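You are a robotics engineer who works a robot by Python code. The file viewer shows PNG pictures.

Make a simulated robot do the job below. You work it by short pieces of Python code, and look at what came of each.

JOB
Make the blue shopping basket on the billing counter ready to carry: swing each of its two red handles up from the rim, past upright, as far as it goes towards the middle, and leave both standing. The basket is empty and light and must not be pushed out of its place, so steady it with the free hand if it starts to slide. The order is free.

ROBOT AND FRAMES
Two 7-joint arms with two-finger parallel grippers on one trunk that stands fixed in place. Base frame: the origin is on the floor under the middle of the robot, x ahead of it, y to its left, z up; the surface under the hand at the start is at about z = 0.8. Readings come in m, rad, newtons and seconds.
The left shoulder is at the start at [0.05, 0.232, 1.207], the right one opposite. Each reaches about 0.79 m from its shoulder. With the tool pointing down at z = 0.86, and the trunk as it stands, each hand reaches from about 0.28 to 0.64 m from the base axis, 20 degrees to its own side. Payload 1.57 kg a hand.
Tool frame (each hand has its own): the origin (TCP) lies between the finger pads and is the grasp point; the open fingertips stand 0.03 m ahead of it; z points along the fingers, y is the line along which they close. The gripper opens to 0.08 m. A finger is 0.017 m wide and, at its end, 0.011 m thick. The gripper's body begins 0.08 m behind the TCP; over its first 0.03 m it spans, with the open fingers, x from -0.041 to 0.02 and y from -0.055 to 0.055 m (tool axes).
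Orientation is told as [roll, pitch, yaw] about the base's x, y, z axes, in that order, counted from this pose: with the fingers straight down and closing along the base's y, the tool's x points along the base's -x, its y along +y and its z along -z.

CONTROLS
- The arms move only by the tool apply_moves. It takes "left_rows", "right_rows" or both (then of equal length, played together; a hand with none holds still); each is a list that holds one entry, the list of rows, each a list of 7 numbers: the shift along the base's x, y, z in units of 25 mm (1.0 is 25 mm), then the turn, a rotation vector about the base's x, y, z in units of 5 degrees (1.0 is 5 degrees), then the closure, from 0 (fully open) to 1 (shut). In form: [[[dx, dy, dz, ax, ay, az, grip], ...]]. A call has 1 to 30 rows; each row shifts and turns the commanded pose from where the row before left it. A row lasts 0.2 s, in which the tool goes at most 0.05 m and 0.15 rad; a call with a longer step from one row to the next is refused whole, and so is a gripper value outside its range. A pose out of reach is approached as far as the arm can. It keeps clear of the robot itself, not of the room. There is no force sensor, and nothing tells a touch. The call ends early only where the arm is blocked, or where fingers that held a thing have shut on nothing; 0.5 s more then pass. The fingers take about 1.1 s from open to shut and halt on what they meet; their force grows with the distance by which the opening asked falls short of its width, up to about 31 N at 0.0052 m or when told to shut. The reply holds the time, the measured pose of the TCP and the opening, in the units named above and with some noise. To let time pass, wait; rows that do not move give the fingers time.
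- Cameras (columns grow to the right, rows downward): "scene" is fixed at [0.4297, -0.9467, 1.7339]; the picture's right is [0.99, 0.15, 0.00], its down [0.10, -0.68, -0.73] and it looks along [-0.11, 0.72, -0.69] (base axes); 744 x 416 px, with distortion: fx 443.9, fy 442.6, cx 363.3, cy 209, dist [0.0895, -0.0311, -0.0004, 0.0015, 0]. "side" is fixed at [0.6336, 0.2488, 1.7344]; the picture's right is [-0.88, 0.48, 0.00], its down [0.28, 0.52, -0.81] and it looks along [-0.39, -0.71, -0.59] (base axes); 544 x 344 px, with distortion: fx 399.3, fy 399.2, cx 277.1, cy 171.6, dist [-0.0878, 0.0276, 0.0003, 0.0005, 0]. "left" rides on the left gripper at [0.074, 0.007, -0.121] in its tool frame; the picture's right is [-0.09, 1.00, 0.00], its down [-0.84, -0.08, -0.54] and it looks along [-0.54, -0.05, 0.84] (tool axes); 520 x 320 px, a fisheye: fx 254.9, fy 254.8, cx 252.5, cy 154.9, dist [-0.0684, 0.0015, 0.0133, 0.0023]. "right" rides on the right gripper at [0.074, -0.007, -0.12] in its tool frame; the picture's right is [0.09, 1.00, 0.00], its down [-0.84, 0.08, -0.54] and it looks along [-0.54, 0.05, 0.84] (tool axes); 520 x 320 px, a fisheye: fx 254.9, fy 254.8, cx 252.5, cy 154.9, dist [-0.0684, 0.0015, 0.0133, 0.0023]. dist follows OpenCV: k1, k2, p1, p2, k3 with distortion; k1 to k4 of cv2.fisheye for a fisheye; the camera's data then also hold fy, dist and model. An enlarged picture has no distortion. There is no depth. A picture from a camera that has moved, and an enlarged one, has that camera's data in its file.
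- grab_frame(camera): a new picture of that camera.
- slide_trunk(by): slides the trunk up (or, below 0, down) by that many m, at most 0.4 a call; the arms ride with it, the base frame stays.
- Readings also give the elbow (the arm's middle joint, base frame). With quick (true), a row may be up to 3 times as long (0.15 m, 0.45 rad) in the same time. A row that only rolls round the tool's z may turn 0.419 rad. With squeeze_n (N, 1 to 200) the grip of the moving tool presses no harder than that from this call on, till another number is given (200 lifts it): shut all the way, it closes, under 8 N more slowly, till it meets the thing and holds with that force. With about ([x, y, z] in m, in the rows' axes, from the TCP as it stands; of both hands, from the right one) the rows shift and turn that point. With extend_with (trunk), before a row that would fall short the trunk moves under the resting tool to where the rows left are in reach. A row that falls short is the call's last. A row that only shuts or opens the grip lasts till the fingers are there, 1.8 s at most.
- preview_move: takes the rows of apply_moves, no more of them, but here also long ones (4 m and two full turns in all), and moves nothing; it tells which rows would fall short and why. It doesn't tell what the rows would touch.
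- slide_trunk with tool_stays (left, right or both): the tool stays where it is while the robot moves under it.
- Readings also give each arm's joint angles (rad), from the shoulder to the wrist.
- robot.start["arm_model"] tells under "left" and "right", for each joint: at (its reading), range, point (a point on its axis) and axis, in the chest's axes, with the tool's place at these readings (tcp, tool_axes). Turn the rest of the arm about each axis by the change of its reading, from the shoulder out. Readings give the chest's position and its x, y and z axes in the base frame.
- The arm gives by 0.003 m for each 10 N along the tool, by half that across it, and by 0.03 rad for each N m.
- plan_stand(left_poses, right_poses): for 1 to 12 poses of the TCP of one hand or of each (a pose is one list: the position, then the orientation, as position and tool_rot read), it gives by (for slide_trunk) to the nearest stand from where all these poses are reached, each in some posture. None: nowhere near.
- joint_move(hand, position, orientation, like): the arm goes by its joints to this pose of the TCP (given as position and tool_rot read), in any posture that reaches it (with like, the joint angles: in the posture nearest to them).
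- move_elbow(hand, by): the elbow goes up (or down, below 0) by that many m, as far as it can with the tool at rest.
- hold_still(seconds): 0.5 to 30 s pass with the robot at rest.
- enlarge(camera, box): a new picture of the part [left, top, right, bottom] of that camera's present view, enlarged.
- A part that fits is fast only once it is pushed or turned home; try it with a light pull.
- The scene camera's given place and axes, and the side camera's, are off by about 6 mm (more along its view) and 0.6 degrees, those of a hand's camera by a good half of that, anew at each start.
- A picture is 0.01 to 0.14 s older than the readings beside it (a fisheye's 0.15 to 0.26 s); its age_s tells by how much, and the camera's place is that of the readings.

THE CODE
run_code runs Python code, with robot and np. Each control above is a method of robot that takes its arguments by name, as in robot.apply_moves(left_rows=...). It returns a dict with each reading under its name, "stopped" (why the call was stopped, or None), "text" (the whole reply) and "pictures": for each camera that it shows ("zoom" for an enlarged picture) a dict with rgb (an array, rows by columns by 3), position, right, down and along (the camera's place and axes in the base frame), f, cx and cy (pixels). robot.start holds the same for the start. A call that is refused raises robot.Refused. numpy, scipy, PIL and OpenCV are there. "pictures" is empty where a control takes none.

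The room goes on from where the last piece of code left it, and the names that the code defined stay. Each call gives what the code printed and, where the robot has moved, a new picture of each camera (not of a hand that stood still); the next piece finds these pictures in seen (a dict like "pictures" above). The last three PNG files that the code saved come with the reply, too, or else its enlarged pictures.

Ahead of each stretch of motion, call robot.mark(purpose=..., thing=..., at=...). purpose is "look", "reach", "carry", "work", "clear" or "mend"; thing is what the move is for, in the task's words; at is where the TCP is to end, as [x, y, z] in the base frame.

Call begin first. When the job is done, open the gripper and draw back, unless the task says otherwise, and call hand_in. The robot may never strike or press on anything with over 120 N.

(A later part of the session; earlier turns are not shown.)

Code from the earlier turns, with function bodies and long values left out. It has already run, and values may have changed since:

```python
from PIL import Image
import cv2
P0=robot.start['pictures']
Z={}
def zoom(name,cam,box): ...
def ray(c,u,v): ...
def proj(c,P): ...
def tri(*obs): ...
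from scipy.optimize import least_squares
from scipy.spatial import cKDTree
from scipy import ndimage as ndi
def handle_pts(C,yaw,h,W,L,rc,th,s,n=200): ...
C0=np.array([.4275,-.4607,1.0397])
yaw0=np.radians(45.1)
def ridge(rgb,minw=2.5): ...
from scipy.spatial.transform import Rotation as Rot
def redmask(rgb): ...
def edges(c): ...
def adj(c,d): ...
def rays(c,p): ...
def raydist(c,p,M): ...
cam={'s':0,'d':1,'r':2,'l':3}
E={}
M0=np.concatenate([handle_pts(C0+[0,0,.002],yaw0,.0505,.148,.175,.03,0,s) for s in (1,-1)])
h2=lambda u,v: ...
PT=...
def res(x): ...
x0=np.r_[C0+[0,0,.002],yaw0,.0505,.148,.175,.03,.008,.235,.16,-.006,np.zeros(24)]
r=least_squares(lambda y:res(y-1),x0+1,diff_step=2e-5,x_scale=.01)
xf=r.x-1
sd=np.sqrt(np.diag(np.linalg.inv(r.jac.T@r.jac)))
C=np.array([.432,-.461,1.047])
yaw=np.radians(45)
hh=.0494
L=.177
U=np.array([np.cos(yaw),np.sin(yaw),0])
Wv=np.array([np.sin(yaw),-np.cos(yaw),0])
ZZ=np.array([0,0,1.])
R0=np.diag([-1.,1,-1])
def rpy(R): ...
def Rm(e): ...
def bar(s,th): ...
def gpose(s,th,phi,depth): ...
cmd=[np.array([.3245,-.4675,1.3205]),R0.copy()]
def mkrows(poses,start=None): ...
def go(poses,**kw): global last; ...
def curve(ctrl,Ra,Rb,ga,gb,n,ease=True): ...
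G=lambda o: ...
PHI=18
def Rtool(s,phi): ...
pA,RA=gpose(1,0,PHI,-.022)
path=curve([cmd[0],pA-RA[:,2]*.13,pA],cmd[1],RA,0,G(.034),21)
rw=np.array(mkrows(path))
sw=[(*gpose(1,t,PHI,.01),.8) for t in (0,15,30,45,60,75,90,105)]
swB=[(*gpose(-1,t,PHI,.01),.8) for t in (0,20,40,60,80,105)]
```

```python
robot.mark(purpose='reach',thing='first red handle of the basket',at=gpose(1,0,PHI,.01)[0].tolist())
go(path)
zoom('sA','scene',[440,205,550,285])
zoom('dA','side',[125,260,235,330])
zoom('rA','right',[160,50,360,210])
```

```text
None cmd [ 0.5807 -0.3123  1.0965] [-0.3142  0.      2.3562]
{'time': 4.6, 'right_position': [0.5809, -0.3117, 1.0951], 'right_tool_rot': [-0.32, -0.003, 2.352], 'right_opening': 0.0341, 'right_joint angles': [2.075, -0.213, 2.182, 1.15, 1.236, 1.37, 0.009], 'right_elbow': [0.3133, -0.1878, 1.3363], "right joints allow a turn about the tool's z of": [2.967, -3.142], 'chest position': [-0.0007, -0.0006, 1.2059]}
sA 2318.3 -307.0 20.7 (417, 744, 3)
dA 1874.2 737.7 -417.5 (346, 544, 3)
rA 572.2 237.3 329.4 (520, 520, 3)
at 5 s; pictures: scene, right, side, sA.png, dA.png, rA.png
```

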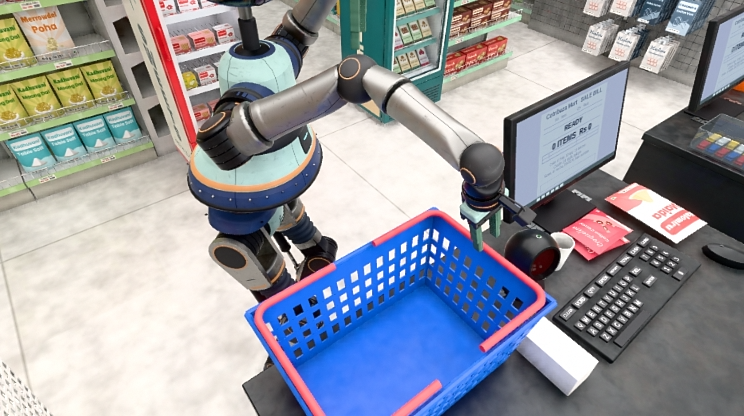

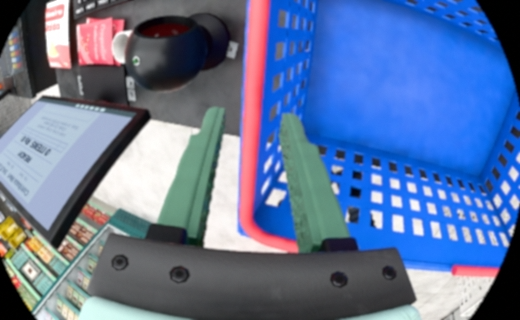

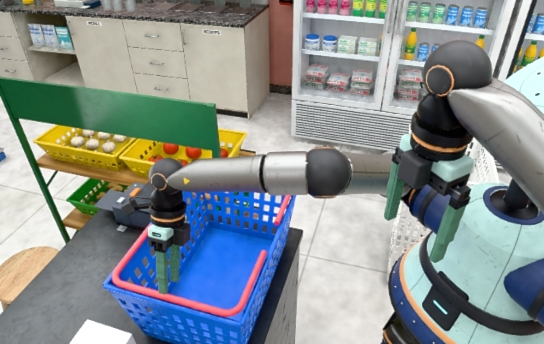

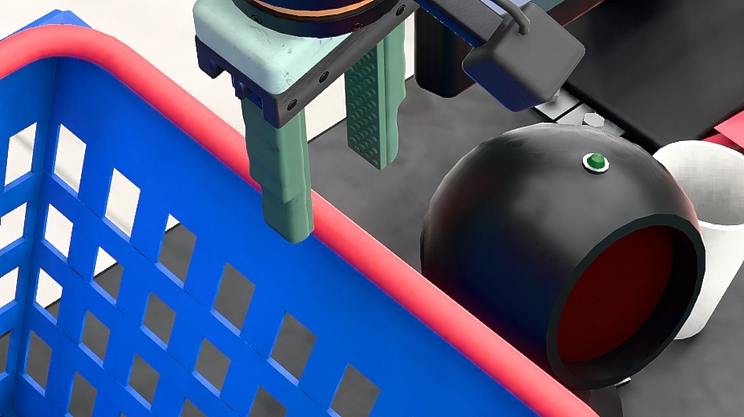

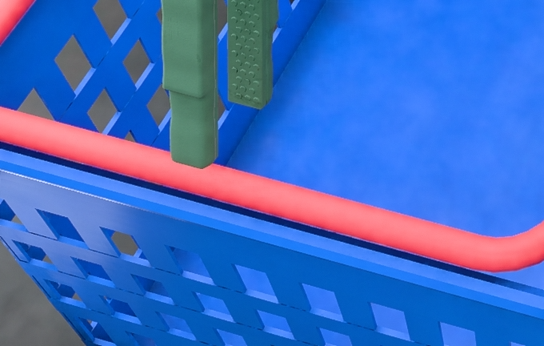

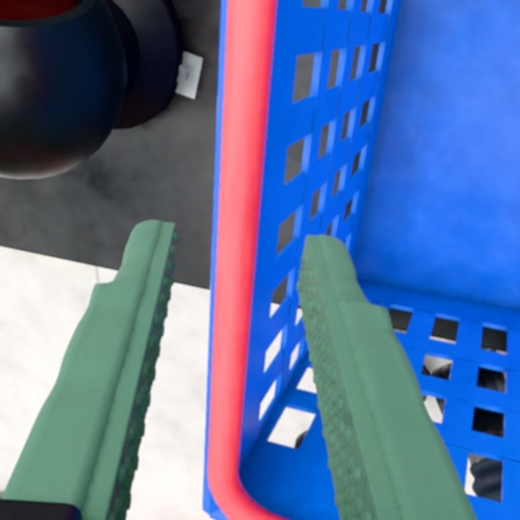

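```python
Z['rF']=seen['right']
pm=np.array(last['right_position']);Rmeas=Rm(last['right_tool_rot'])
print(Rmeas[:,1]@U)
tipO=pm+Rmeas@[0,-.017,.03];tipI=pm+Rmeas@[0,.017,.03]
D=xf[12:].reshape(4,6)
print(proj(adj(Z['sA'],D[0]),[tipO,tipI]),proj(adj(Z['dA'],D[1]),[tipO,tipI]))
print(proj(Z['sA'],[tipO,tipI]),proj(Z['dA'],[tipO,tipI]))
print(proj(Z['rA'],[tipO+Rmeas[:,0]*.007,tipI+Rmeas[:,0]*.007]))
M0=np.concatenate([handle_pts(C,yaw0,hh,.1474,L,.03,0,s) for s in (1,-1)])
for k in ['rA','rF']:
    p=edges(Z[k]);d,ii=raydist(Z[k],p,M0);j=ii%900
    p=p[(d<0.014)&(j>20)&(j<880)]
    E[k]=p[np.random.default_rng(0).permutation(len(p))[:250]]
RT={'r1':R0,'rA':Rmeas,'rF':Rmeas}
def camk(k,D,J):
    d=D[cam[k[0]]]
    if k in RT:
        Q=RT[k]@R0.T;d=np.r_[Q@d[:3],Q@d[3:]]+J[list(RT).index(k)]
    return adj(Z[k],d)
FT=[('sA',(364,158),tipO),('dA',(247,105),tipI),('rA',(175,223),tipO+Rmeas[:,0]*.007),('rA',(306,235),tipI+Rmeas[:,0]*.007)]
def res2(x):
    C,yaw,h,W,L,rc,rr,Uu,Wd,dz=x[:3],*x[3:12]
    D=x[12:36].reshape(4,6);J=x[36:].reshape(3,6)
    u=np.array([np.cos(yaw),np.sin(yaw),0]);w=np.array([np.sin(yaw),-np.cos(yaw),0])
    M=np.concatenate([handle_pts(C,yaw,h,W,L,rc,0,s,400) for s in (1,-1)])
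    out=[]
    for k,p in E.items():
        d,_=raydist(camk(k,D,J),p,M);e=(d-rr)/0.0005
        out.append(np.sign(e)*np.sqrt(np.log1p(e*e))*.3)
    for k,px,t,a,b in PT:
        P=C+(a*Uu*u+b*Wd*w+[0,0,dz] if t=='c' else a*h*u+b*W*w)
        out.append((proj(camk(k,D,J),P)[0]-px)/1.0)
    sg=np.array([[.005]*3+[.007]*3]*2+[[.003]*3+[.005]*3]*2)
    out.append((D/sg).ravel());out.append((J/([.0007]*3+[.002]*3)).ravel())
    for k,px,P in FT: out.append((proj(camk(k,D,J),P)[0]-px)/(3 if k=='rA' else 2))
    return np.concatenate(out)
r=least_squares(lambda y:res2(y-1),np.r_[xf,np.zeros(18)]+1,diff_step=2e-5,x_scale=.01,max_nfev=40)
xg=r.x-1;sd=np.sqrt(np.diag(np.linalg.inv(r.jac.T@r.jac)))
print(xg[:12]);print(sd[:12]);print(xg[12:].reshape(-1,6));print(r.cost,r.fun[-8:])
```

```text
-0.9492231094688113
[[352.3199 174.1481]
 [290.3078 229.2832]] [[211.0444 168.4969]
 [252.3853 124.1323]]
[[364.6196 163.1022]
 [302.5372 218.0007]] [[189.5533 160.7942]
 [231.4682 116.643 ]]
[[182.0802 235.5622]
 [300.5007 245.7951]]
[ 0.434  -0.4618  1.0385  0.7968  0.0496  0.1484  0.1788  0.031   0.0069
  0.2359  0.16   -0.0077]
[0.0006 0.0007 0.0008 0.0023 0.0003 0.0004 0.0005 0.0005 0.     0.0006
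 0.0004 0.0002]
[[ 0.0052 -0.0003 -0.0046  0.0013 -0.003   0.0075]
 [-0.0034  0.0018  0.0001  0.0016 -0.0017  0.0168]
 [ 0.0037  0.0014 -0.0007  0.0041  0.0007 -0.0141]
 [-0.0048  0.0047 -0.0059  0.0105  0.0119  0.0011]
 [ 0.     -0.0001  0.0001 -0.0005 -0.0002  0.0006]
 [ 0.      0.0002 -0.      0.0004  0.0002 -0.0015]
 [-0.0001 -0.     -0.0001 -0.0008  0.001  -0.0013]]
93.99639555307878 [-1.7955  1.0213 -0.4418  0.3975  1.4593  0.6407 -1.9915 -0.4989]
at 5 s; pictures: none, as the robot has not moved
```

```python
zoom('sB','scene',[455,222,525,262])
zoom('dB','side',[140,268,200,306])
for k in('sB','dB'):
    im=Image.fromarray(Z[k]['rgb']);im.resize((im.width*2,im.height*2),Image.LANCZOS).save(k+'.png')
for i in range(3):
    g=robot.grab_frame(camera='right');print({k:g[k] for k in g if k in('right_position','right_tool_rot','right_opening')},g['pictures']['right']['position'],g['pictures']['right']['along'])
```

```text
sB 4627.5 -935.6 -134.4 (417, 744, 3)
dB 3461.7 1215.3 -843.2 (346, 544, 3)
{} [ 0.6113 -0.3863  1.2122] [-0.2288  0.5374 -0.8117]
{} [ 0.6113 -0.3863  1.2122] [-0.2288  0.5374 -0.8117]
{} [ 0.6113 -0.3863  1.2122] [-0.2288  0.5374 -0.8117]
at 5 s; pictures: sB.png, dB.png
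```

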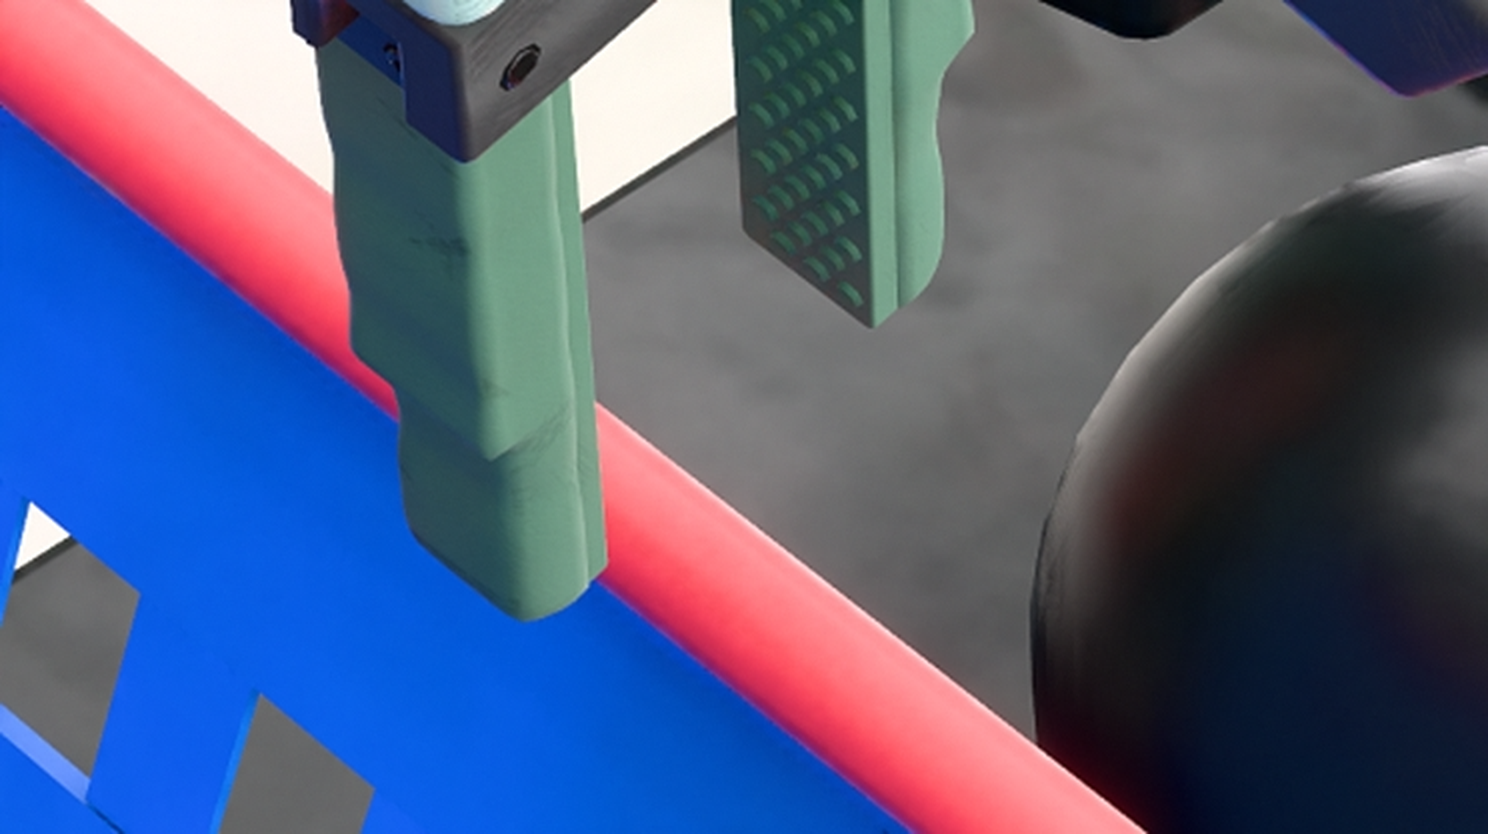

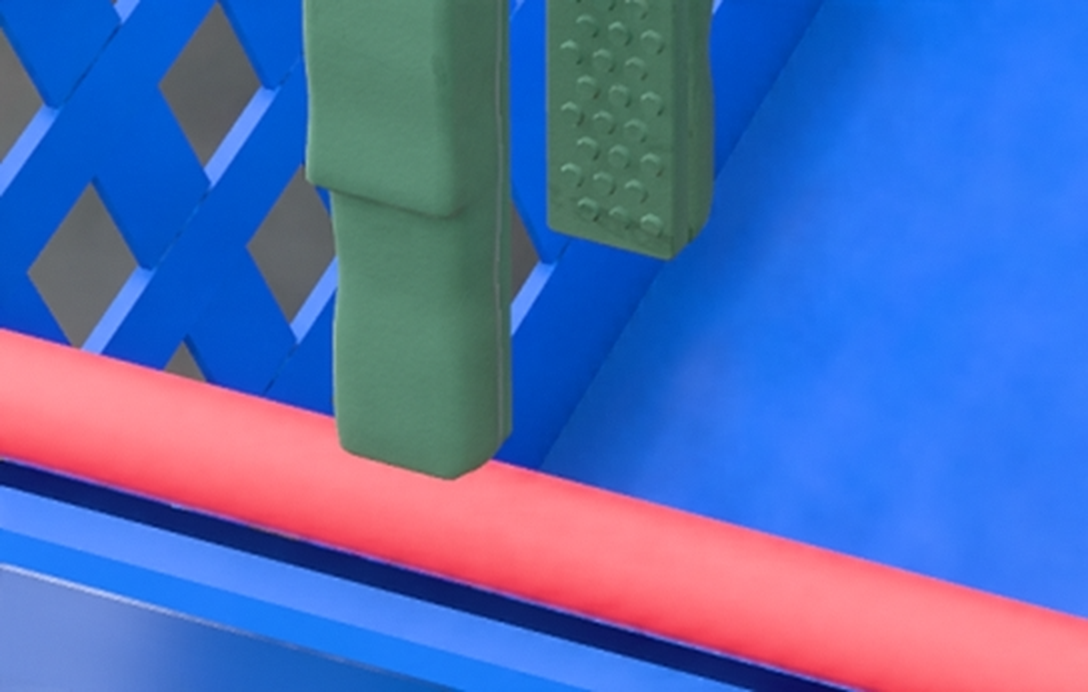

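```python
A=[];b=[]
for k,pa,pb,sx,col in[('sB',h2(874,329),h2(607,563),1,400),('dB',h2(670,260),h2(511,433),-1,350)]:
    P=pm+Rmeas@[sx*.0085,0,.03]
    off=proj(k,P)[0]-(np.array(pa)+pb)/2
    v=np.nonzero(redmask(Z[k]['rgb'])[:,col])[0];print(k,off,v.min(),v.max(), np.diff(proj(k,[P+Rmeas[:,1]*.018,P-Rmeas[:,1]*.018]),axis=0),np.array(pa)-pb)
    o,d=ray(k,col+off[0],v.mean()+off[1]);n=np.cross(d,Wv);n/=np.linalg.norm(n)
    A.append(n);b.append(n@o)
A.append(Wv);b.append(Wv@pm)
Pb=np.linalg.solve(A,b);print('bar',Pb,'in tool',Rmeas.T@(Pb-pm),'plan',bar(1,0))
u=np.array([np.cos(xg[3]),np.sin(xg[3]),0]);Pg=xg[:3]+u*(xg[4]+xg[6]);print('fit',Pg,Rmeas.T@(Pg-pm))
m=redmask(Z['rA']['rgb'])
for row in(20,120,230,330,430):
    v=np.nonzero(m[row,200:300])[0]+200
    o,d1=ray('rA',v.min()-.5,row);o,d2=ray('rA',v.max()+.5,row)
    a=[np.arctan2((Rmeas.T@d)[1],(Rmeas.T@d)[2]) for d in(d1,d2)]
    print(row,np.mean(a),'dist for r=7mm',.007/np.sin((a[1]-a[0])/2))
print([np.arctan2((Rmeas.T@d)[1],(Rmeas.T@d)[2]) for d in(ray('rA',175,223)[1],ray('rA',306,235)[1])],Rmeas.T@(o-pm))
```

```text
sB [6.3267 7.8299] 282 368 [[ 131.6793 -116.8719]] [ 133.5 -117. ]
dB [-19.8892  18.9315] 258 323 [[-80.8222  86.9145]] [ 79.5 -86.5]
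bar [ 0.5933 -0.2993  1.0381] in tool [0.0001 0.0013 0.0596] plan [ 0.5921 -0.3009  1.047 ]
fit [ 0.5937 -0.2984  1.0385] [-0.0003  0.0003  0.0595]
20 0.02783414247482336 dist for r=7mm 0.1902500521547388
120 0.03262178048603831 dist for r=7mm 0.18601376076375672
230 0.04021912657452146 dist for r=7mm 0.18834777503550781
330 0.04753321084616321 dist for r=7mm 0.18307603402908176
430 0.05671127865588348 dist for r=7mm 0.1879406716105984
[np.float64(-0.0764409314309195), np.float64(0.1678807128221542)] [ 0.074  -0.0075 -0.1211]
at 5 s; pictures: none, as the robot has not moved
```

```python
yaw=np.radians(45.3);U=np.array([np.cos(yaw),np.sin(yaw),0]);Wv=np.array([np.sin(yaw),-np.cos(yaw),0])
L=.178;hh=.0495;C=np.array([.5935,-.2990,1.0383])-(hh+L)*U;print(C)
cmd[0]=pm.copy()
pg,Rg=gpose(1,0,PHI,.0095)
go(curve([cmd[0],pg],cmd[1],Rg,G(.034),G(.026),4))
go([(pg,Rg,1.0)],squeeze_n=10)
zoom('sC','scene',[455,230,535,275])
zoom('dC','side',[135,278,205,322])
zoom('rC','right',[160,50,360,210])
```

```text
[ 0.4335 -0.4607  1.0383]
None cmd [ 0.589  -0.3035  1.0578] [-0.3142  0.      2.3614]
{'time': 5.9, 'right_position': [0.5895, -0.3039, 1.0591], 'right_tool_rot': [-0.316, 0.0, 2.361], 'right_opening': 0.0261, 'right_joint angles': [2.005, -0.22, 2.204, 1.14, 1.272, 1.306, 0.0], 'right_elbow': [0.318, -0.1814, 1.3184], "right joints allow a turn about the tool's z of": [2.967, -2.967], 'chest position': [-0.0008, -0.0005, 1.2059]}
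None cmd [ 0.589  -0.3035  1.0578] [-0.3142  0.      2.3614]
{'time': 7.1, 'right_position': [0.5896, -0.3042, 1.0596], 'right_tool_rot': [-0.316, -0.001, 2.359], 'right_opening': 0.0135, 'right_joint angles': [2.005, -0.22, 2.204, 1.136, 1.272, 1.306, 0.002], 'right_elbow': [0.3179, -0.1836, 1.3218], "right joints allow a turn about the tool's z of": [2.967, -2.967], 'chest position': [-0.0008, -0.0005, 1.206]}
sC 4112.4 -834.2 -193.1 (417, 744, 3)
dC 2969.0 1083.2 -798.7 (346, 544, 3)
rC 572.2 237.3 329.4 (520, 520, 3)
at 7 s; pictures: scene, right, side, sC.png, dC.png, rC.png
```

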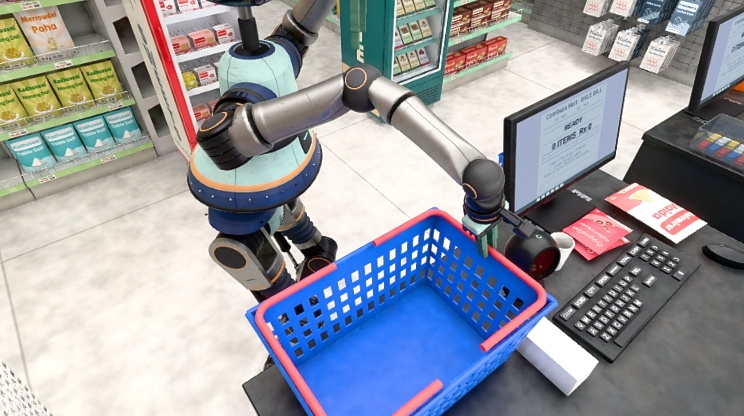

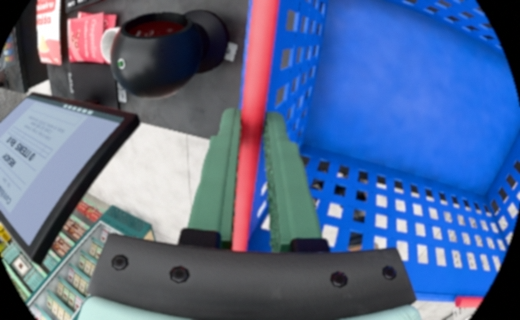

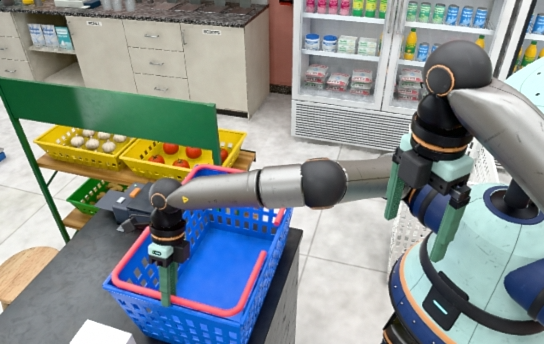

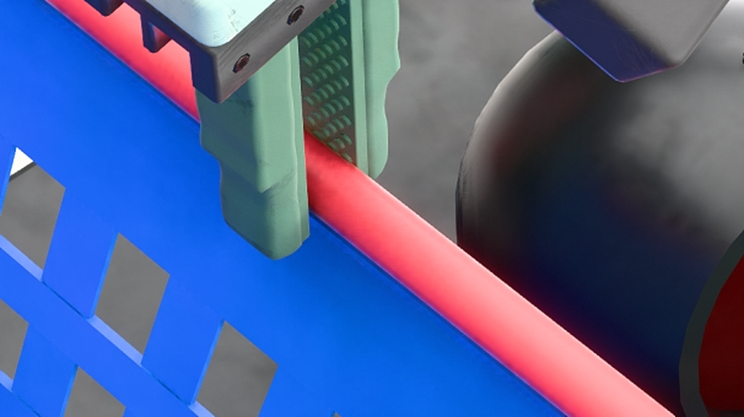

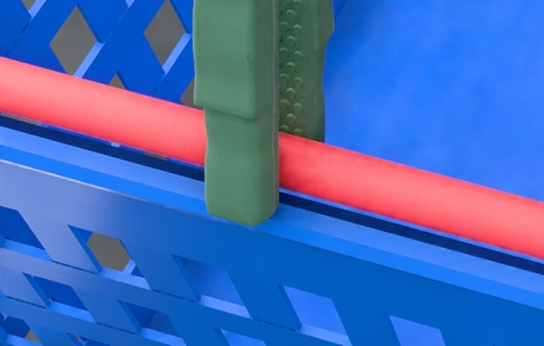

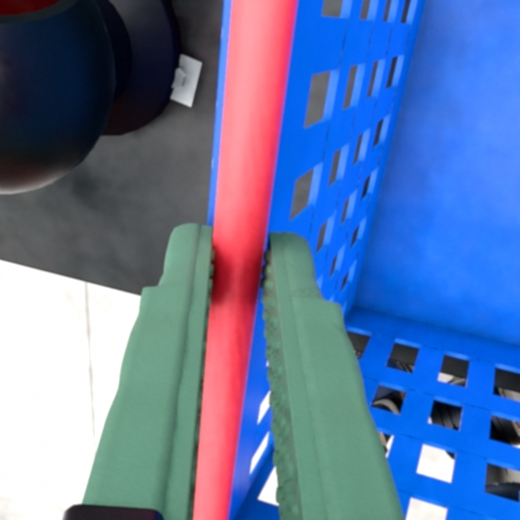

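```python
BOX={'s4':('scene',[480,270,590,332],h2(1015,419)),'s5':('scene',[225,290,335,352],h2(293,299)),'s6':('scene',[365,195,475,257],h2(939,165)),'d3':('side',[195,280,285,337],h2(556,517)),'d4':('side',[90,250,180,307],h2(176,416)),'d5':('side',[245,170,335,227],h2(654,155))}
def track():
    for k,(cm,box,(u,v)) in BOX.items():
        z=robot.enlarge(camera=cm,box=box)['pictures']['zoom'];Z[k+'n']=z
        u,v=int(u),int(v);n=15
        T=Z[k]['rgb'][v-n:v+n+1,u-n:u+n+1]
        m=cv2.matchTemplate(z['rgb'],T,cv2.TM_CCOEFF_NORMED)
        mk=np.full_like(m,-1);sl=np.s_[max(0,v-n-70):v-n+70,max(0,u-n-70):u-n+70];mk[sl]=m[sl]
        _,sc,_,(a,b)=cv2.minMaxLoc(mk)
        f=lambda c,u,v:(lambda o,d:o+d*(1.031-o[2])/d[2])(*ray(c,u,v))
        d=f(z,a+n,b+n)-f(k,u,v)
        print(k,'score %.2f px(%d,%d) du %.1f dw %.1f mm'%(sc,a+n-u,b+n-v,d@U*1000,d@Wv*1000))
track()
robot.mark(purpose='work',thing='first red handle of the basket',at=gpose(1,100,PHI,.0095)[0].tolist())
go([(*gpose(1,t,PHI,.0095),1.0) for t in (2,6,11,17,24,30)])
track()
zoom('sC','scene',[350,170,570,360])
zoom('dC','side',[95,190,295,330])
zoom('rC','right',[160,50,360,210])
```

```text
s4 score 0.99 px(5,-1) du 1.4 dw 0.6 mm
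s5 score 0.99 px(6,-3) du 1.8 dw 0.1 mm
s6 score 0.95 px(4,-2) du 1.8 dw 0.1 mm
d3 score 0.96 px(-3,4) du 1.7 dw 0.5 mm
d4 score 0.99 px(-4,3) du 1.6 dw 0.6 mm
d5 score 0.62 px(54,66) du 41.3 dw -35.4 mm
None cmd [ 0.5723 -0.3205  1.1468] [-0.3142  0.      2.3614]
{'time': 8.8, 'right_position': [0.5716, -0.3209, 1.1479], 'right_tool_rot': [-0.316, -0.001, 2.359], 'right_opening': 0.0135, 'right_joint angles': [2.145, -0.197, 2.124, 1.105, 1.199, 1.48, 0.038], 'right_elbow': [0.3026, -0.1918, 1.3562], "right joints allow a turn about the tool's z of": [2.967, -3.142], 'chest position': [-0.0008, -0.0005, 1.2059]}
s4 score 0.99 px(3,-4) du 1.8 dw -0.3 mm
s5 score 0.99 px(5,-2) du 1.4 dw 0.2 mm
s6 score 0.99 px(3,-2) du 1.5 dw -0.1 mm
d3 score 0.95 px(-1,4) du 1.5 dw -0.2 mm
d4 score 0.99 px(-2,4) du 1.8 dw -0.4 mm
d5 score 1.00 px(-1,2) du 1.6 dw 0.1 mm
sC 978.4 163.2 86.1 (417, 744, 3)
dC 952.2 474.3 -43.9 (346, 544, 3)
rC 572.2 237.3 329.4 (520, 520, 3)
at 9 s; pictures: scene, right, side, sC.png, dC.png, rC.png
```

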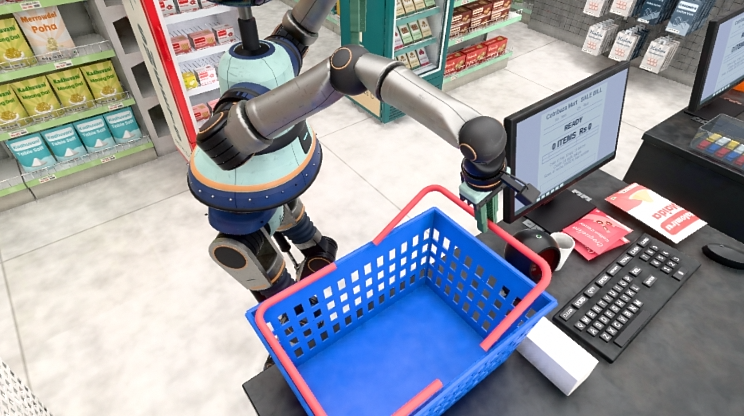

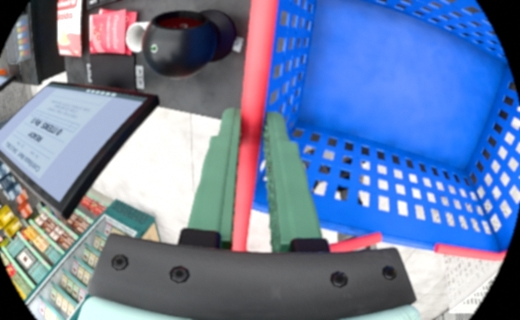

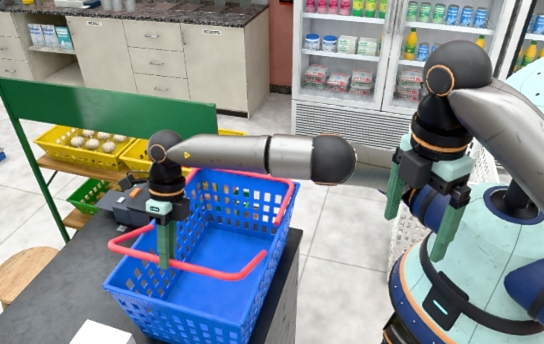

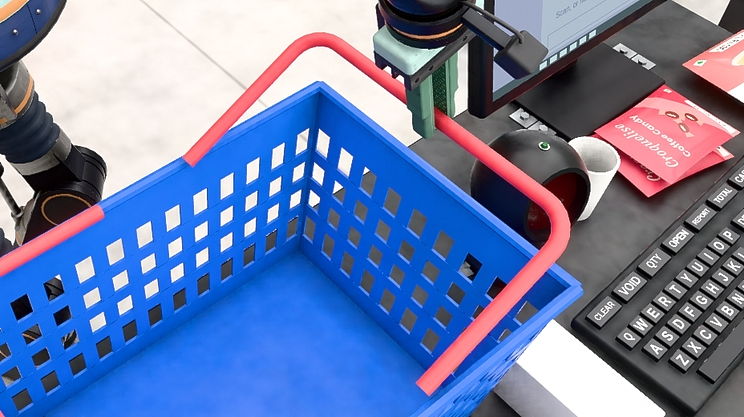

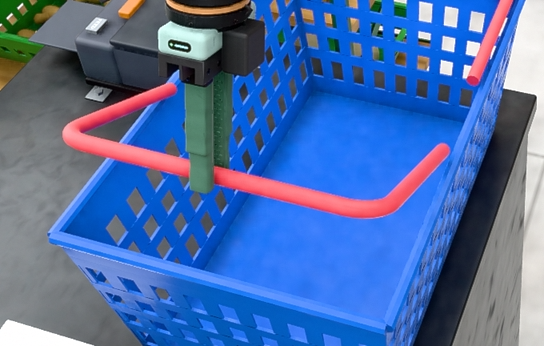

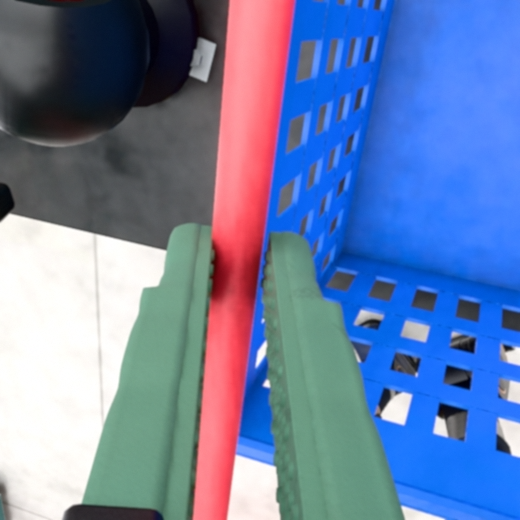

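```python
C=C+U*.0012
ths=[34,41,49,57,65,73,80,86,91,94]
go([(*gpose(1,t,PHI-(t-30)/64*6,.0095),1.0) for t in ths])
track()
zoom('sC','scene',[300,130,570,360])
zoom('dC','side',[95,130,315,330])
zoom('rC','right',[160,50,360,210])
```

```text
None cmd [ 0.4574 -0.4365  1.2359] [-0.2094  0.      2.3614]
{'time': 11.3, 'right_position': [0.4563, -0.4381, 1.2364], 'right_tool_rot': [-0.216, 0.002, 2.359], 'right_opening': 0.0135, 'right_joint angles': [2.361, -0.054, 1.941, 1.196, 0.948, 1.672, -0.211], 'right_elbow': [0.2625, -0.2374, 1.411], "right joints allow a turn about the tool's z of": [3.316, -3.142], 'chest position': [0.0005, -0.0008, 1.2054]}
s4 score 1.00 px(6,-2) du 1.9 dw 0.6 mm
s5 score 0.99 px(7,-3) du 2.0 dw 0.3 mm
s6 score 0.68 px(51,26) du 4.9 dw 20.0 mm
d3 score 0.95 px(-4,5) du 2.1 dw 0.6 mm
d4 score 0.99 px(-5,4) du 2.1 dw 0.7 mm
d5 score 0.99 px(-2,2) du 1.8 dw 0.6 mm
sC 809.0 244.8 143.7 (417, 744, 3)
dC 670.6 397.4 71.2 (346, 544, 3)
rC 572.2 237.3 329.4 (520, 520, 3)
at 11 s; pictures: scene, right, side, sC.png, dC.png, rC.png
```

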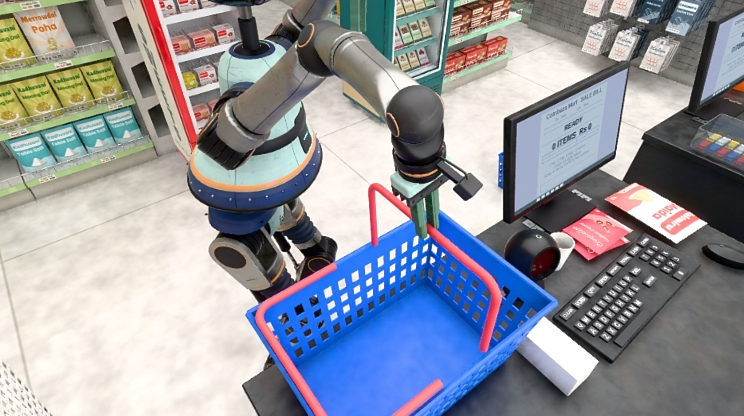

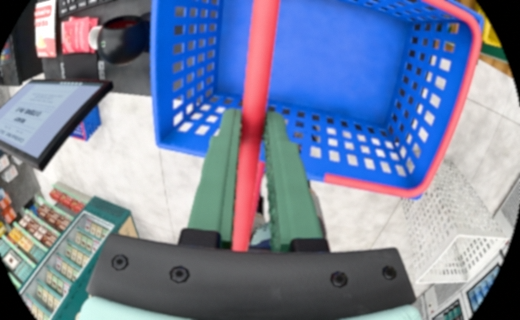

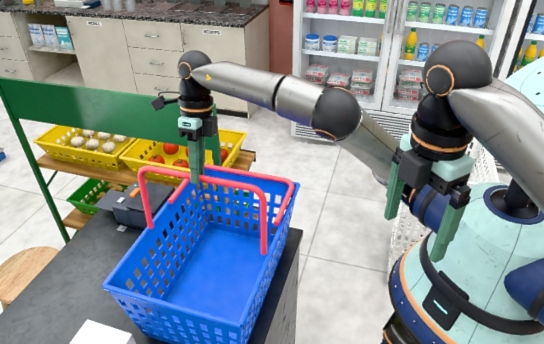

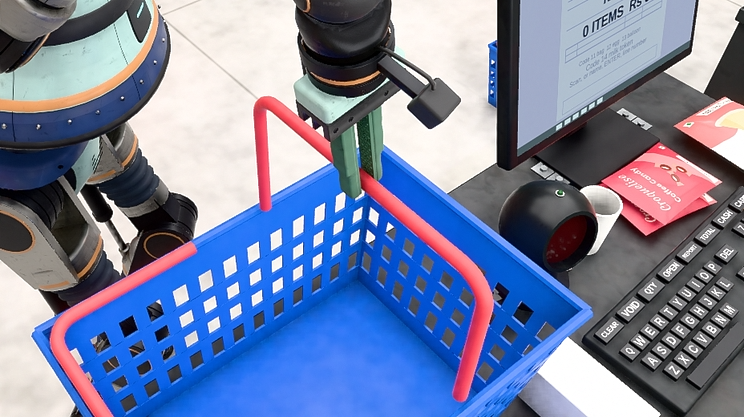

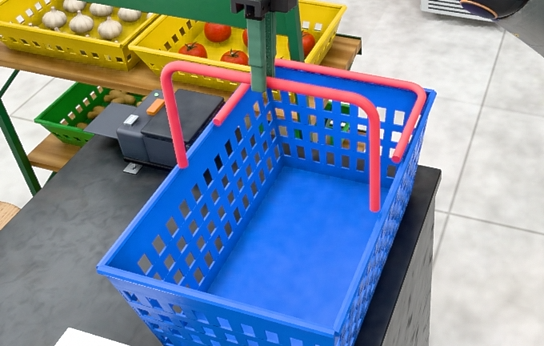

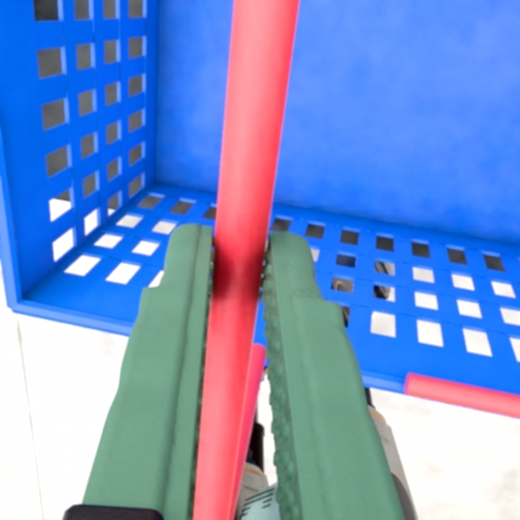

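```python
def trk(keys=('s4','s5','d3','d4')):
    out=[]
    for k in keys:
        cm,box,(u,v)=BOX[k]
        z=robot.enlarge(camera=cm,box=box)['pictures']['zoom'];u,v=int(u),int(v);n=15
        m=cv2.matchTemplate(z['rgb'],Z[k]['rgb'][v-n:v+n+1,u-n:u+n+1],cv2.TM_CCOEFF_NORMED)
        mk=np.full_like(m,-1);sl=np.s_[max(0,v-n-60):v-n+60,max(0,u-n-60):u-n+60];mk[sl]=m[sl]
        _,sc,_,(a,b)=cv2.minMaxLoc(mk)
        f=lambda c,u,v:(lambda o,d:o+d*(1.031-o[2])/d[2])(*ray(c,u,v))
        d=f(z,a+n,b+n)-f(k,u,v)
        out.append([d@U*1000,d@Wv*1000] if sc>.88 else [np.nan]*2)
    return np.array(out)
t0=trk()
for seq in([96,98.5,100],[102],[104]):
    go([(*gpose(1,t,12,.0095),1.0) for t in seq])
    d=trk()-t0;print(seq[-1],d.round(1).tolist())
    if not np.nanmax(np.abs(d))<1.0:break
zoom('sC','scene',[300,130,570,360])
zoom('dC','side',[95,130,315,330])
```

```text
None cmd [ 0.4444 -0.4497  1.2336] [-0.2094  0.      2.3614]
{'time': 12.2, 'right_position': [0.445, -0.4497, 1.2358], 'right_tool_rot': [-0.21, -0.004, 2.359], 'right_opening': 0.0135, 'right_joint angles': [2.368, -0.031, 1.925, 1.215, 0.93, 1.672, -0.255], 'right_elbow': [0.2623, -0.2408, 1.4126], "right joints allow a turn about the tool's z of": [3.316, -3.142], 'chest position': [0.0002, -0.0007, 1.2054]}
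100 [[0.0, 0.0], [0.0, 0.0], [0.0, 0.0], [0.0, 0.0]]
None cmd [ 0.4401 -0.454   1.2325] [-0.2094  0.      2.3614]
{'time': 12.8, 'right_position': [0.439, -0.4542, 1.2333], 'right_tool_rot': [-0.21, -0.004, 2.359], 'right_opening': 0.0135, 'right_joint angles': [2.372, -0.026, 1.92, 1.225, 0.925, 1.667, -0.271], 'right_elbow': [0.259, -0.2409, 1.4126], "right joints allow a turn about the tool's z of": [3.316, -2.967], 'chest position': [0.0004, -0.0008, 1.2054]}
102 [[0.0, 0.0], [0.0, 0.0], [0.0, 0.0], [0.0, 0.0]]
None cmd [ 0.4359 -0.4583  1.2311] [-0.2094  0.      2.3614]
{'time': 13.5, 'right_position': [0.4343, -0.4585, 1.2326], 'right_tool_rot': [-0.206, -0.004, 2.361], 'right_opening': 0.0135, 'right_joint angles': [2.374, -0.019, 1.915, 1.234, 0.92, 1.665, -0.288], 'right_elbow': [0.2595, -0.2439, 1.4148], "right joints allow a turn about the tool's z of": [3.316, -2.967], 'chest position': [0.0005, -0.0007, 1.2054]}
104 [[0.0, 0.0], [0.2, 0.2], [0.0, 0.0], [0.0, 0.0]]
sC 809.0 244.8 143.7 (417, 744, 3)
dC 670.6 397.4 71.2 (346, 544, 3)
at 13 s; pictures: scene, right, side, sC.png, dC.png
```

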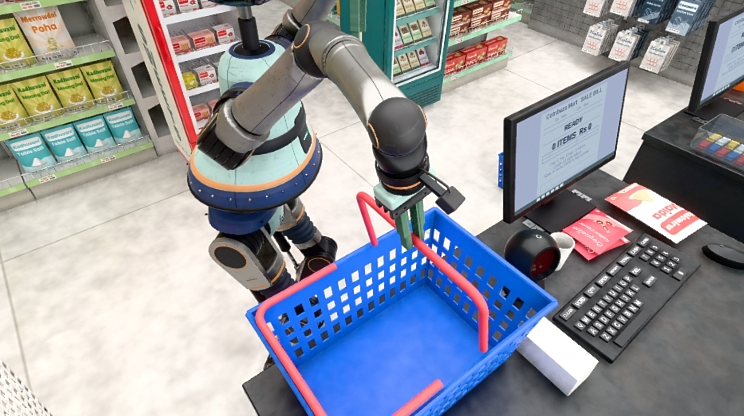

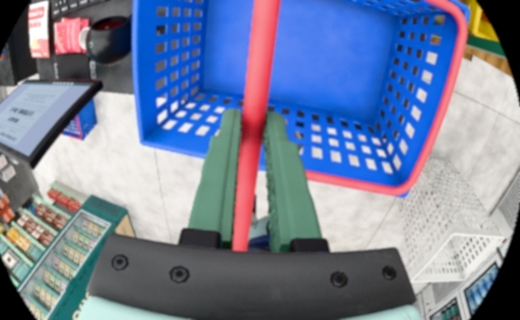

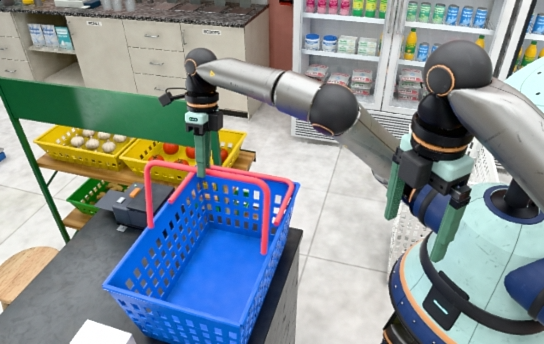

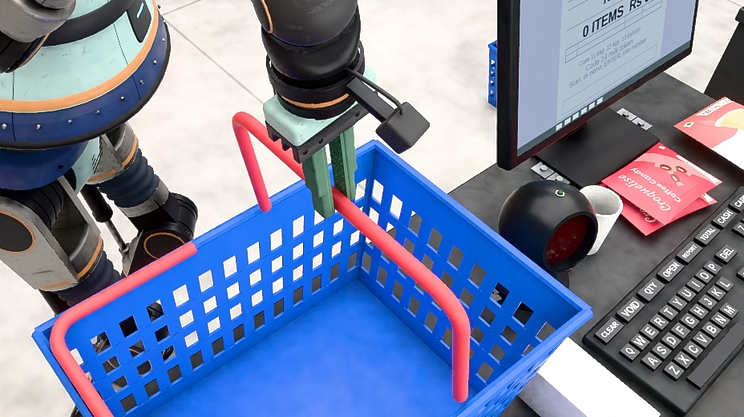

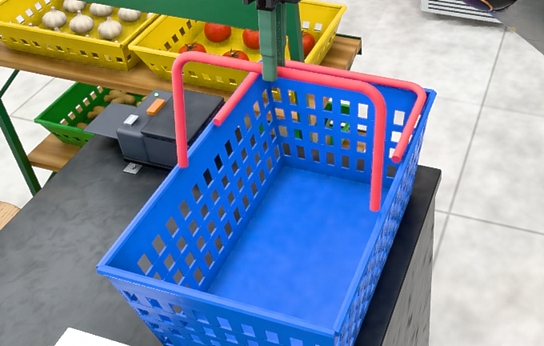

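```python
for seq in([106],[108]):
    go([(*gpose(1,t,12,.0095),1.0) for t in seq])
    d=trk()-t0;print(seq[-1],d.round(1).tolist())
    if not np.nanmax(np.abs(d))<0.8:break
zoom('sC','scene',[300,130,570,360])
zoom('dC','side',[95,130,315,330])
```

```text
None cmd [ 0.4316 -0.4626  1.2295] [-0.2094  0.      2.3614]
{'time': 14.0, 'right_position': [0.4326, -0.4617, 1.231], 'right_tool_rot': [-0.212, -0.002, 2.36], 'right_opening': 0.0135, 'right_joint angles': [2.393, -0.005, 1.934, 1.239, 0.894, 1.648, -0.29], 'right_elbow': [0.2577, -0.2503, 1.4172], "right joints allow a turn about the tool's z of": [3.316, -2.967], 'chest position': [0.0004, -0.0007, 1.2052]}
106 [[-3.1, 0.6], [-2.8, 0.7], [-3.2, 0.8], [-3.1, 0.5]]
sC 809.0 244.8 143.7 (417, 744, 3)
dC 670.6 397.4 71.2 (346, 544, 3)
at 14 s; pictures: scene, right, side, sC.png, dC.png
```

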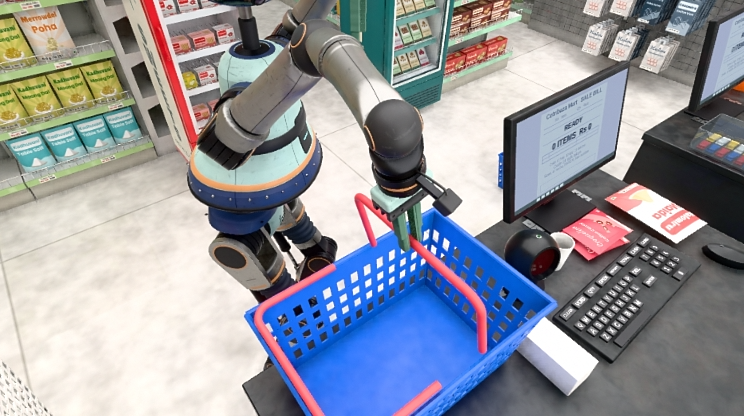

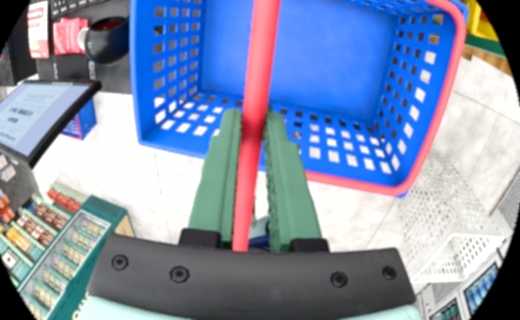

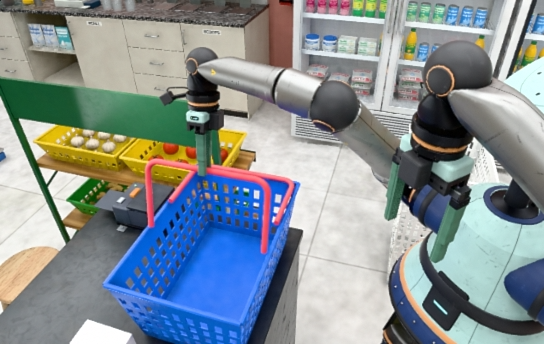

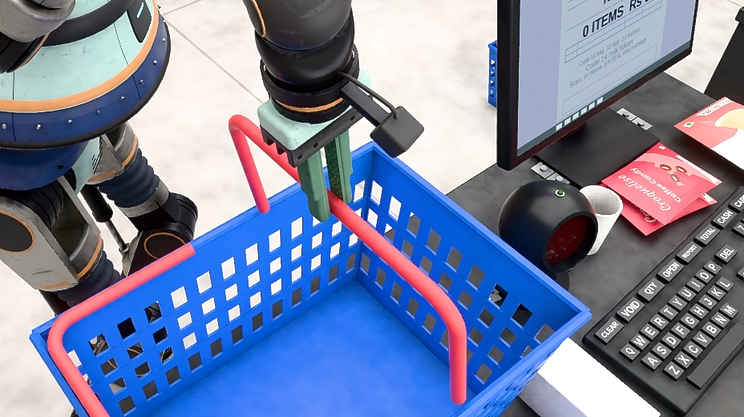

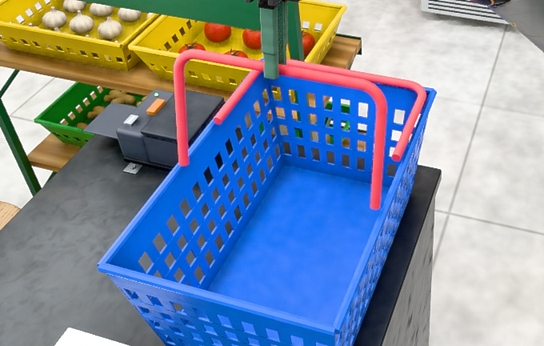

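```python
C=np.array([.4335,-.4607,1.0383])-U*.0015+Wv*.0012
am=robot.start['arm_model']['right']
def fk(q):
    R=np.eye(3);t=np.zeros(3);pts=[];ax=[]
    for i in range(7):
        p=R@am['point'][i]+t;a=R@am['axis'][i];pts.append(p);ax.append(a)
        Q=Rot.from_rotvec(a*(q[i]-am['at'][i])).as_matrix();R=Q@R;t=Q@(t-p)+p
    ch=np.array([0,-.001,1.2055])
    return R@am['tcp']+t+ch,R@np.array(am['tool_axes']).T,np.array(pts)+ch,np.array(ax)
def ik(q,p,R):
    q=np.array(q,float)
    for _ in range(20):
        a,S,pts,ax=fk(q);J=np.r_[np.cross(ax,a-pts).T,ax.T]
        q+=np.linalg.pinv(J)@np.r_[p-a,Rot.from_matrix(R@S.T).as_rotvec()]*.5
    return q
pB,RB=gpose(-1,0,PHI,-.022)
p0,Ra=cmd[0].copy(),cmd[1].copy()
p1=p0-Ra[:,2]*.022
rel=[(p0,Ra,G(.028)),(p0-Ra[:,2]*.008,Ra,G(.034)),(p1,Ra,G(.034))]
toB=curve([p1,p1-Ra[:,2]*.05-U*.02,pB-RB[:,2]*.19,pB],Ra,RB,G(.034),G(.034),14)
q=last['right_joint angles'];MA=handle_pts(C,yaw,hh,.148,L,.031,np.radians(105),1)
for p,R,g in (rel+toB+[(*gpose(-1,0,PHI,.01),0)])[1::2]:
    q=ik(q,p,R);pts=fk(q)[2];seg=np.concatenate([np.linspace(pts[i],pts[i+1],15) for i in range(1,6)])
    print(p,'elbow',pts[3],'arm-A',cKDTree(MA).query(seg)[0].min().round(3),'tip-A',cKDTree(MA).query([p+R@[0,s*.02,.03] for s in(1,-1)])[0].min().round(3),q.round(2))
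print(np.abs(np.array(mkrows(rel+toB))).max(0))
print(robot.preview_move(right_rows=[mkrows(rel+toB)])['text'])
```

```text
[ 0.4305 -0.4638  1.2373] elbow [ 0.2538 -0.2504  1.4183] arm-A 0.183 tip-A 0.02 [ 2.4  -0.    1.93  1.23  0.89  1.66 -0.28]
[ 0.4253 -0.4689  1.2568] elbow [ 0.25   -0.2558  1.4213] arm-A 0.203 tip-A 0.024 [ 2.42  0.01  1.9   1.16  0.86  1.71 -0.26]
[ 0.4133 -0.4813  1.2684] elbow [ 0.2492 -0.2602  1.4216] arm-A 0.218 tip-A 0.032 [ 2.42  0.03  1.87  1.11  0.81  1.74 -0.27]
[ 0.3921 -0.5029  1.2709] elbow [ 0.2492 -0.2654  1.4209] arm-A 0.226 tip-A 0.051 [ 2.41  0.04  1.83  1.1   0.74  1.74 -0.32]
[ 0.364  -0.5318  1.2555] elbow [ 0.2525 -0.2688  1.4173] arm-A 0.221 tip-A 0.084 [ 2.39  0.06  1.79  1.17  0.67  1.67 -0.41]
[ 0.3339 -0.5626  1.2188] elbow [ 0.2612 -0.2719  1.408 ] arm-A 0.203 tip-A 0.131 [ 2.35  0.07  1.77  1.29  0.63  1.52 -0.5 ]
[ 0.308  -0.5891  1.1658] elbow [ 0.2751 -0.2783  1.3911] arm-A 0.181 tip-A 0.186 [ 2.27  0.09  1.78  1.42  0.64  1.32 -0.57]
[ 0.2901 -0.6073  1.1102] elbow [ 0.2895 -0.2879  1.3691] arm-A 0.148 tip-A 0.238 [ 2.19  0.12  1.83  1.52  0.67  1.15 -0.61]
[ 0.2776 -0.6199  1.0573] elbow [ 0.2986 -0.304   1.3479] arm-A 0.118 tip-A 0.285 [ 2.11  0.18  1.89  1.56  0.72  1.   -0.64]
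[0.6068 0.6223 1.1453 0.3792 0.3753 0.     0.65  ]
every row is in reach
at 14 s; pictures: scene, side
```

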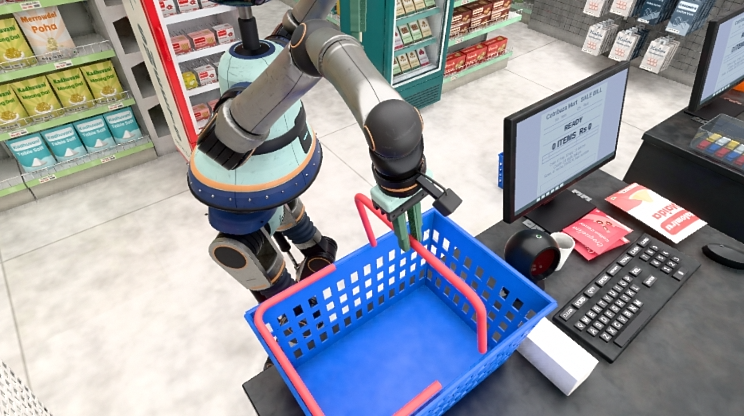

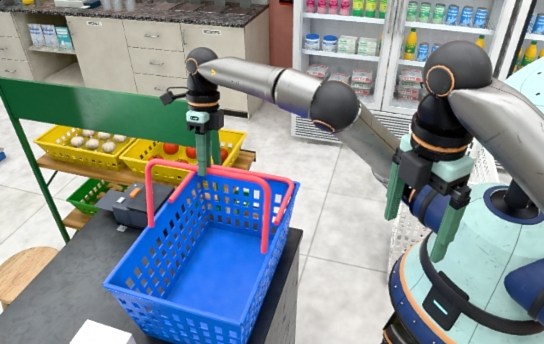

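```python
robot.mark(purpose='clear',thing='first red handle of the basket',at=p1.tolist())
go(rel)
robot.mark(purpose='reach',thing='second red handle of the basket',at=gpose(-1,0,PHI,.0095)[0].tolist())
if last['stopped'] is None and last['right_opening']>.028: go(toB)
print(trk())
zoom('sD','scene',[240,325,360,400])
zoom('dD','side',[215,145,285,189])
zoom('rD','right',[160,50,360,210])
```

```text
None cmd [ 0.4284 -0.4658  1.251 ] [-0.2094  0.      2.3614]
{'time': 15.2, 'right_position': [0.4273, -0.4662, 1.2525], 'right_tool_rot': [-0.212, -0.003, 2.36], 'right_opening': 0.0337, 'right_joint angles': [2.414, 0.017, 1.913, 1.176, 0.878, 1.703, -0.269], 'right_elbow': [0.251, -0.256, 1.4215], "right joints allow a turn about the tool's z of": [3.316, -3.142], 'chest position': [0.0003, -0.0008, 1.2051]}
None cmd [ 0.2846 -0.6129  1.0878] [ 0.3142 -0.      2.3614]
{'time': 18.5, 'right_position': [0.2841, -0.6133, 1.0894], 'right_tool_rot': [0.312, -0.001, 2.362], 'right_opening': 0.0337, 'right_joint angles': [2.138, 0.141, 1.84, 1.539, 0.71, 1.091, -0.634], 'right_elbow': [0.2943, -0.2928, 1.3578], "right joints allow a turn about the tool's z of": [3.84, -3.316], 'chest position': [0.0004, -0.0008, 1.2053]}
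[[-1.204   1.2034]
 [-1.1586  1.1369]
 [-1.22    1.1641]
 [-1.0687  1.1985]]
sD 2508.2 726.1 -650.1 (417, 744, 3)
dD 3094.6 482.6 208.6 (346, 544, 3)
rD 572.2 237.3 329.4 (520, 520, 3)
at 18 s; pictures: scene, right, side, sD.png, dD.png, rD.png
```

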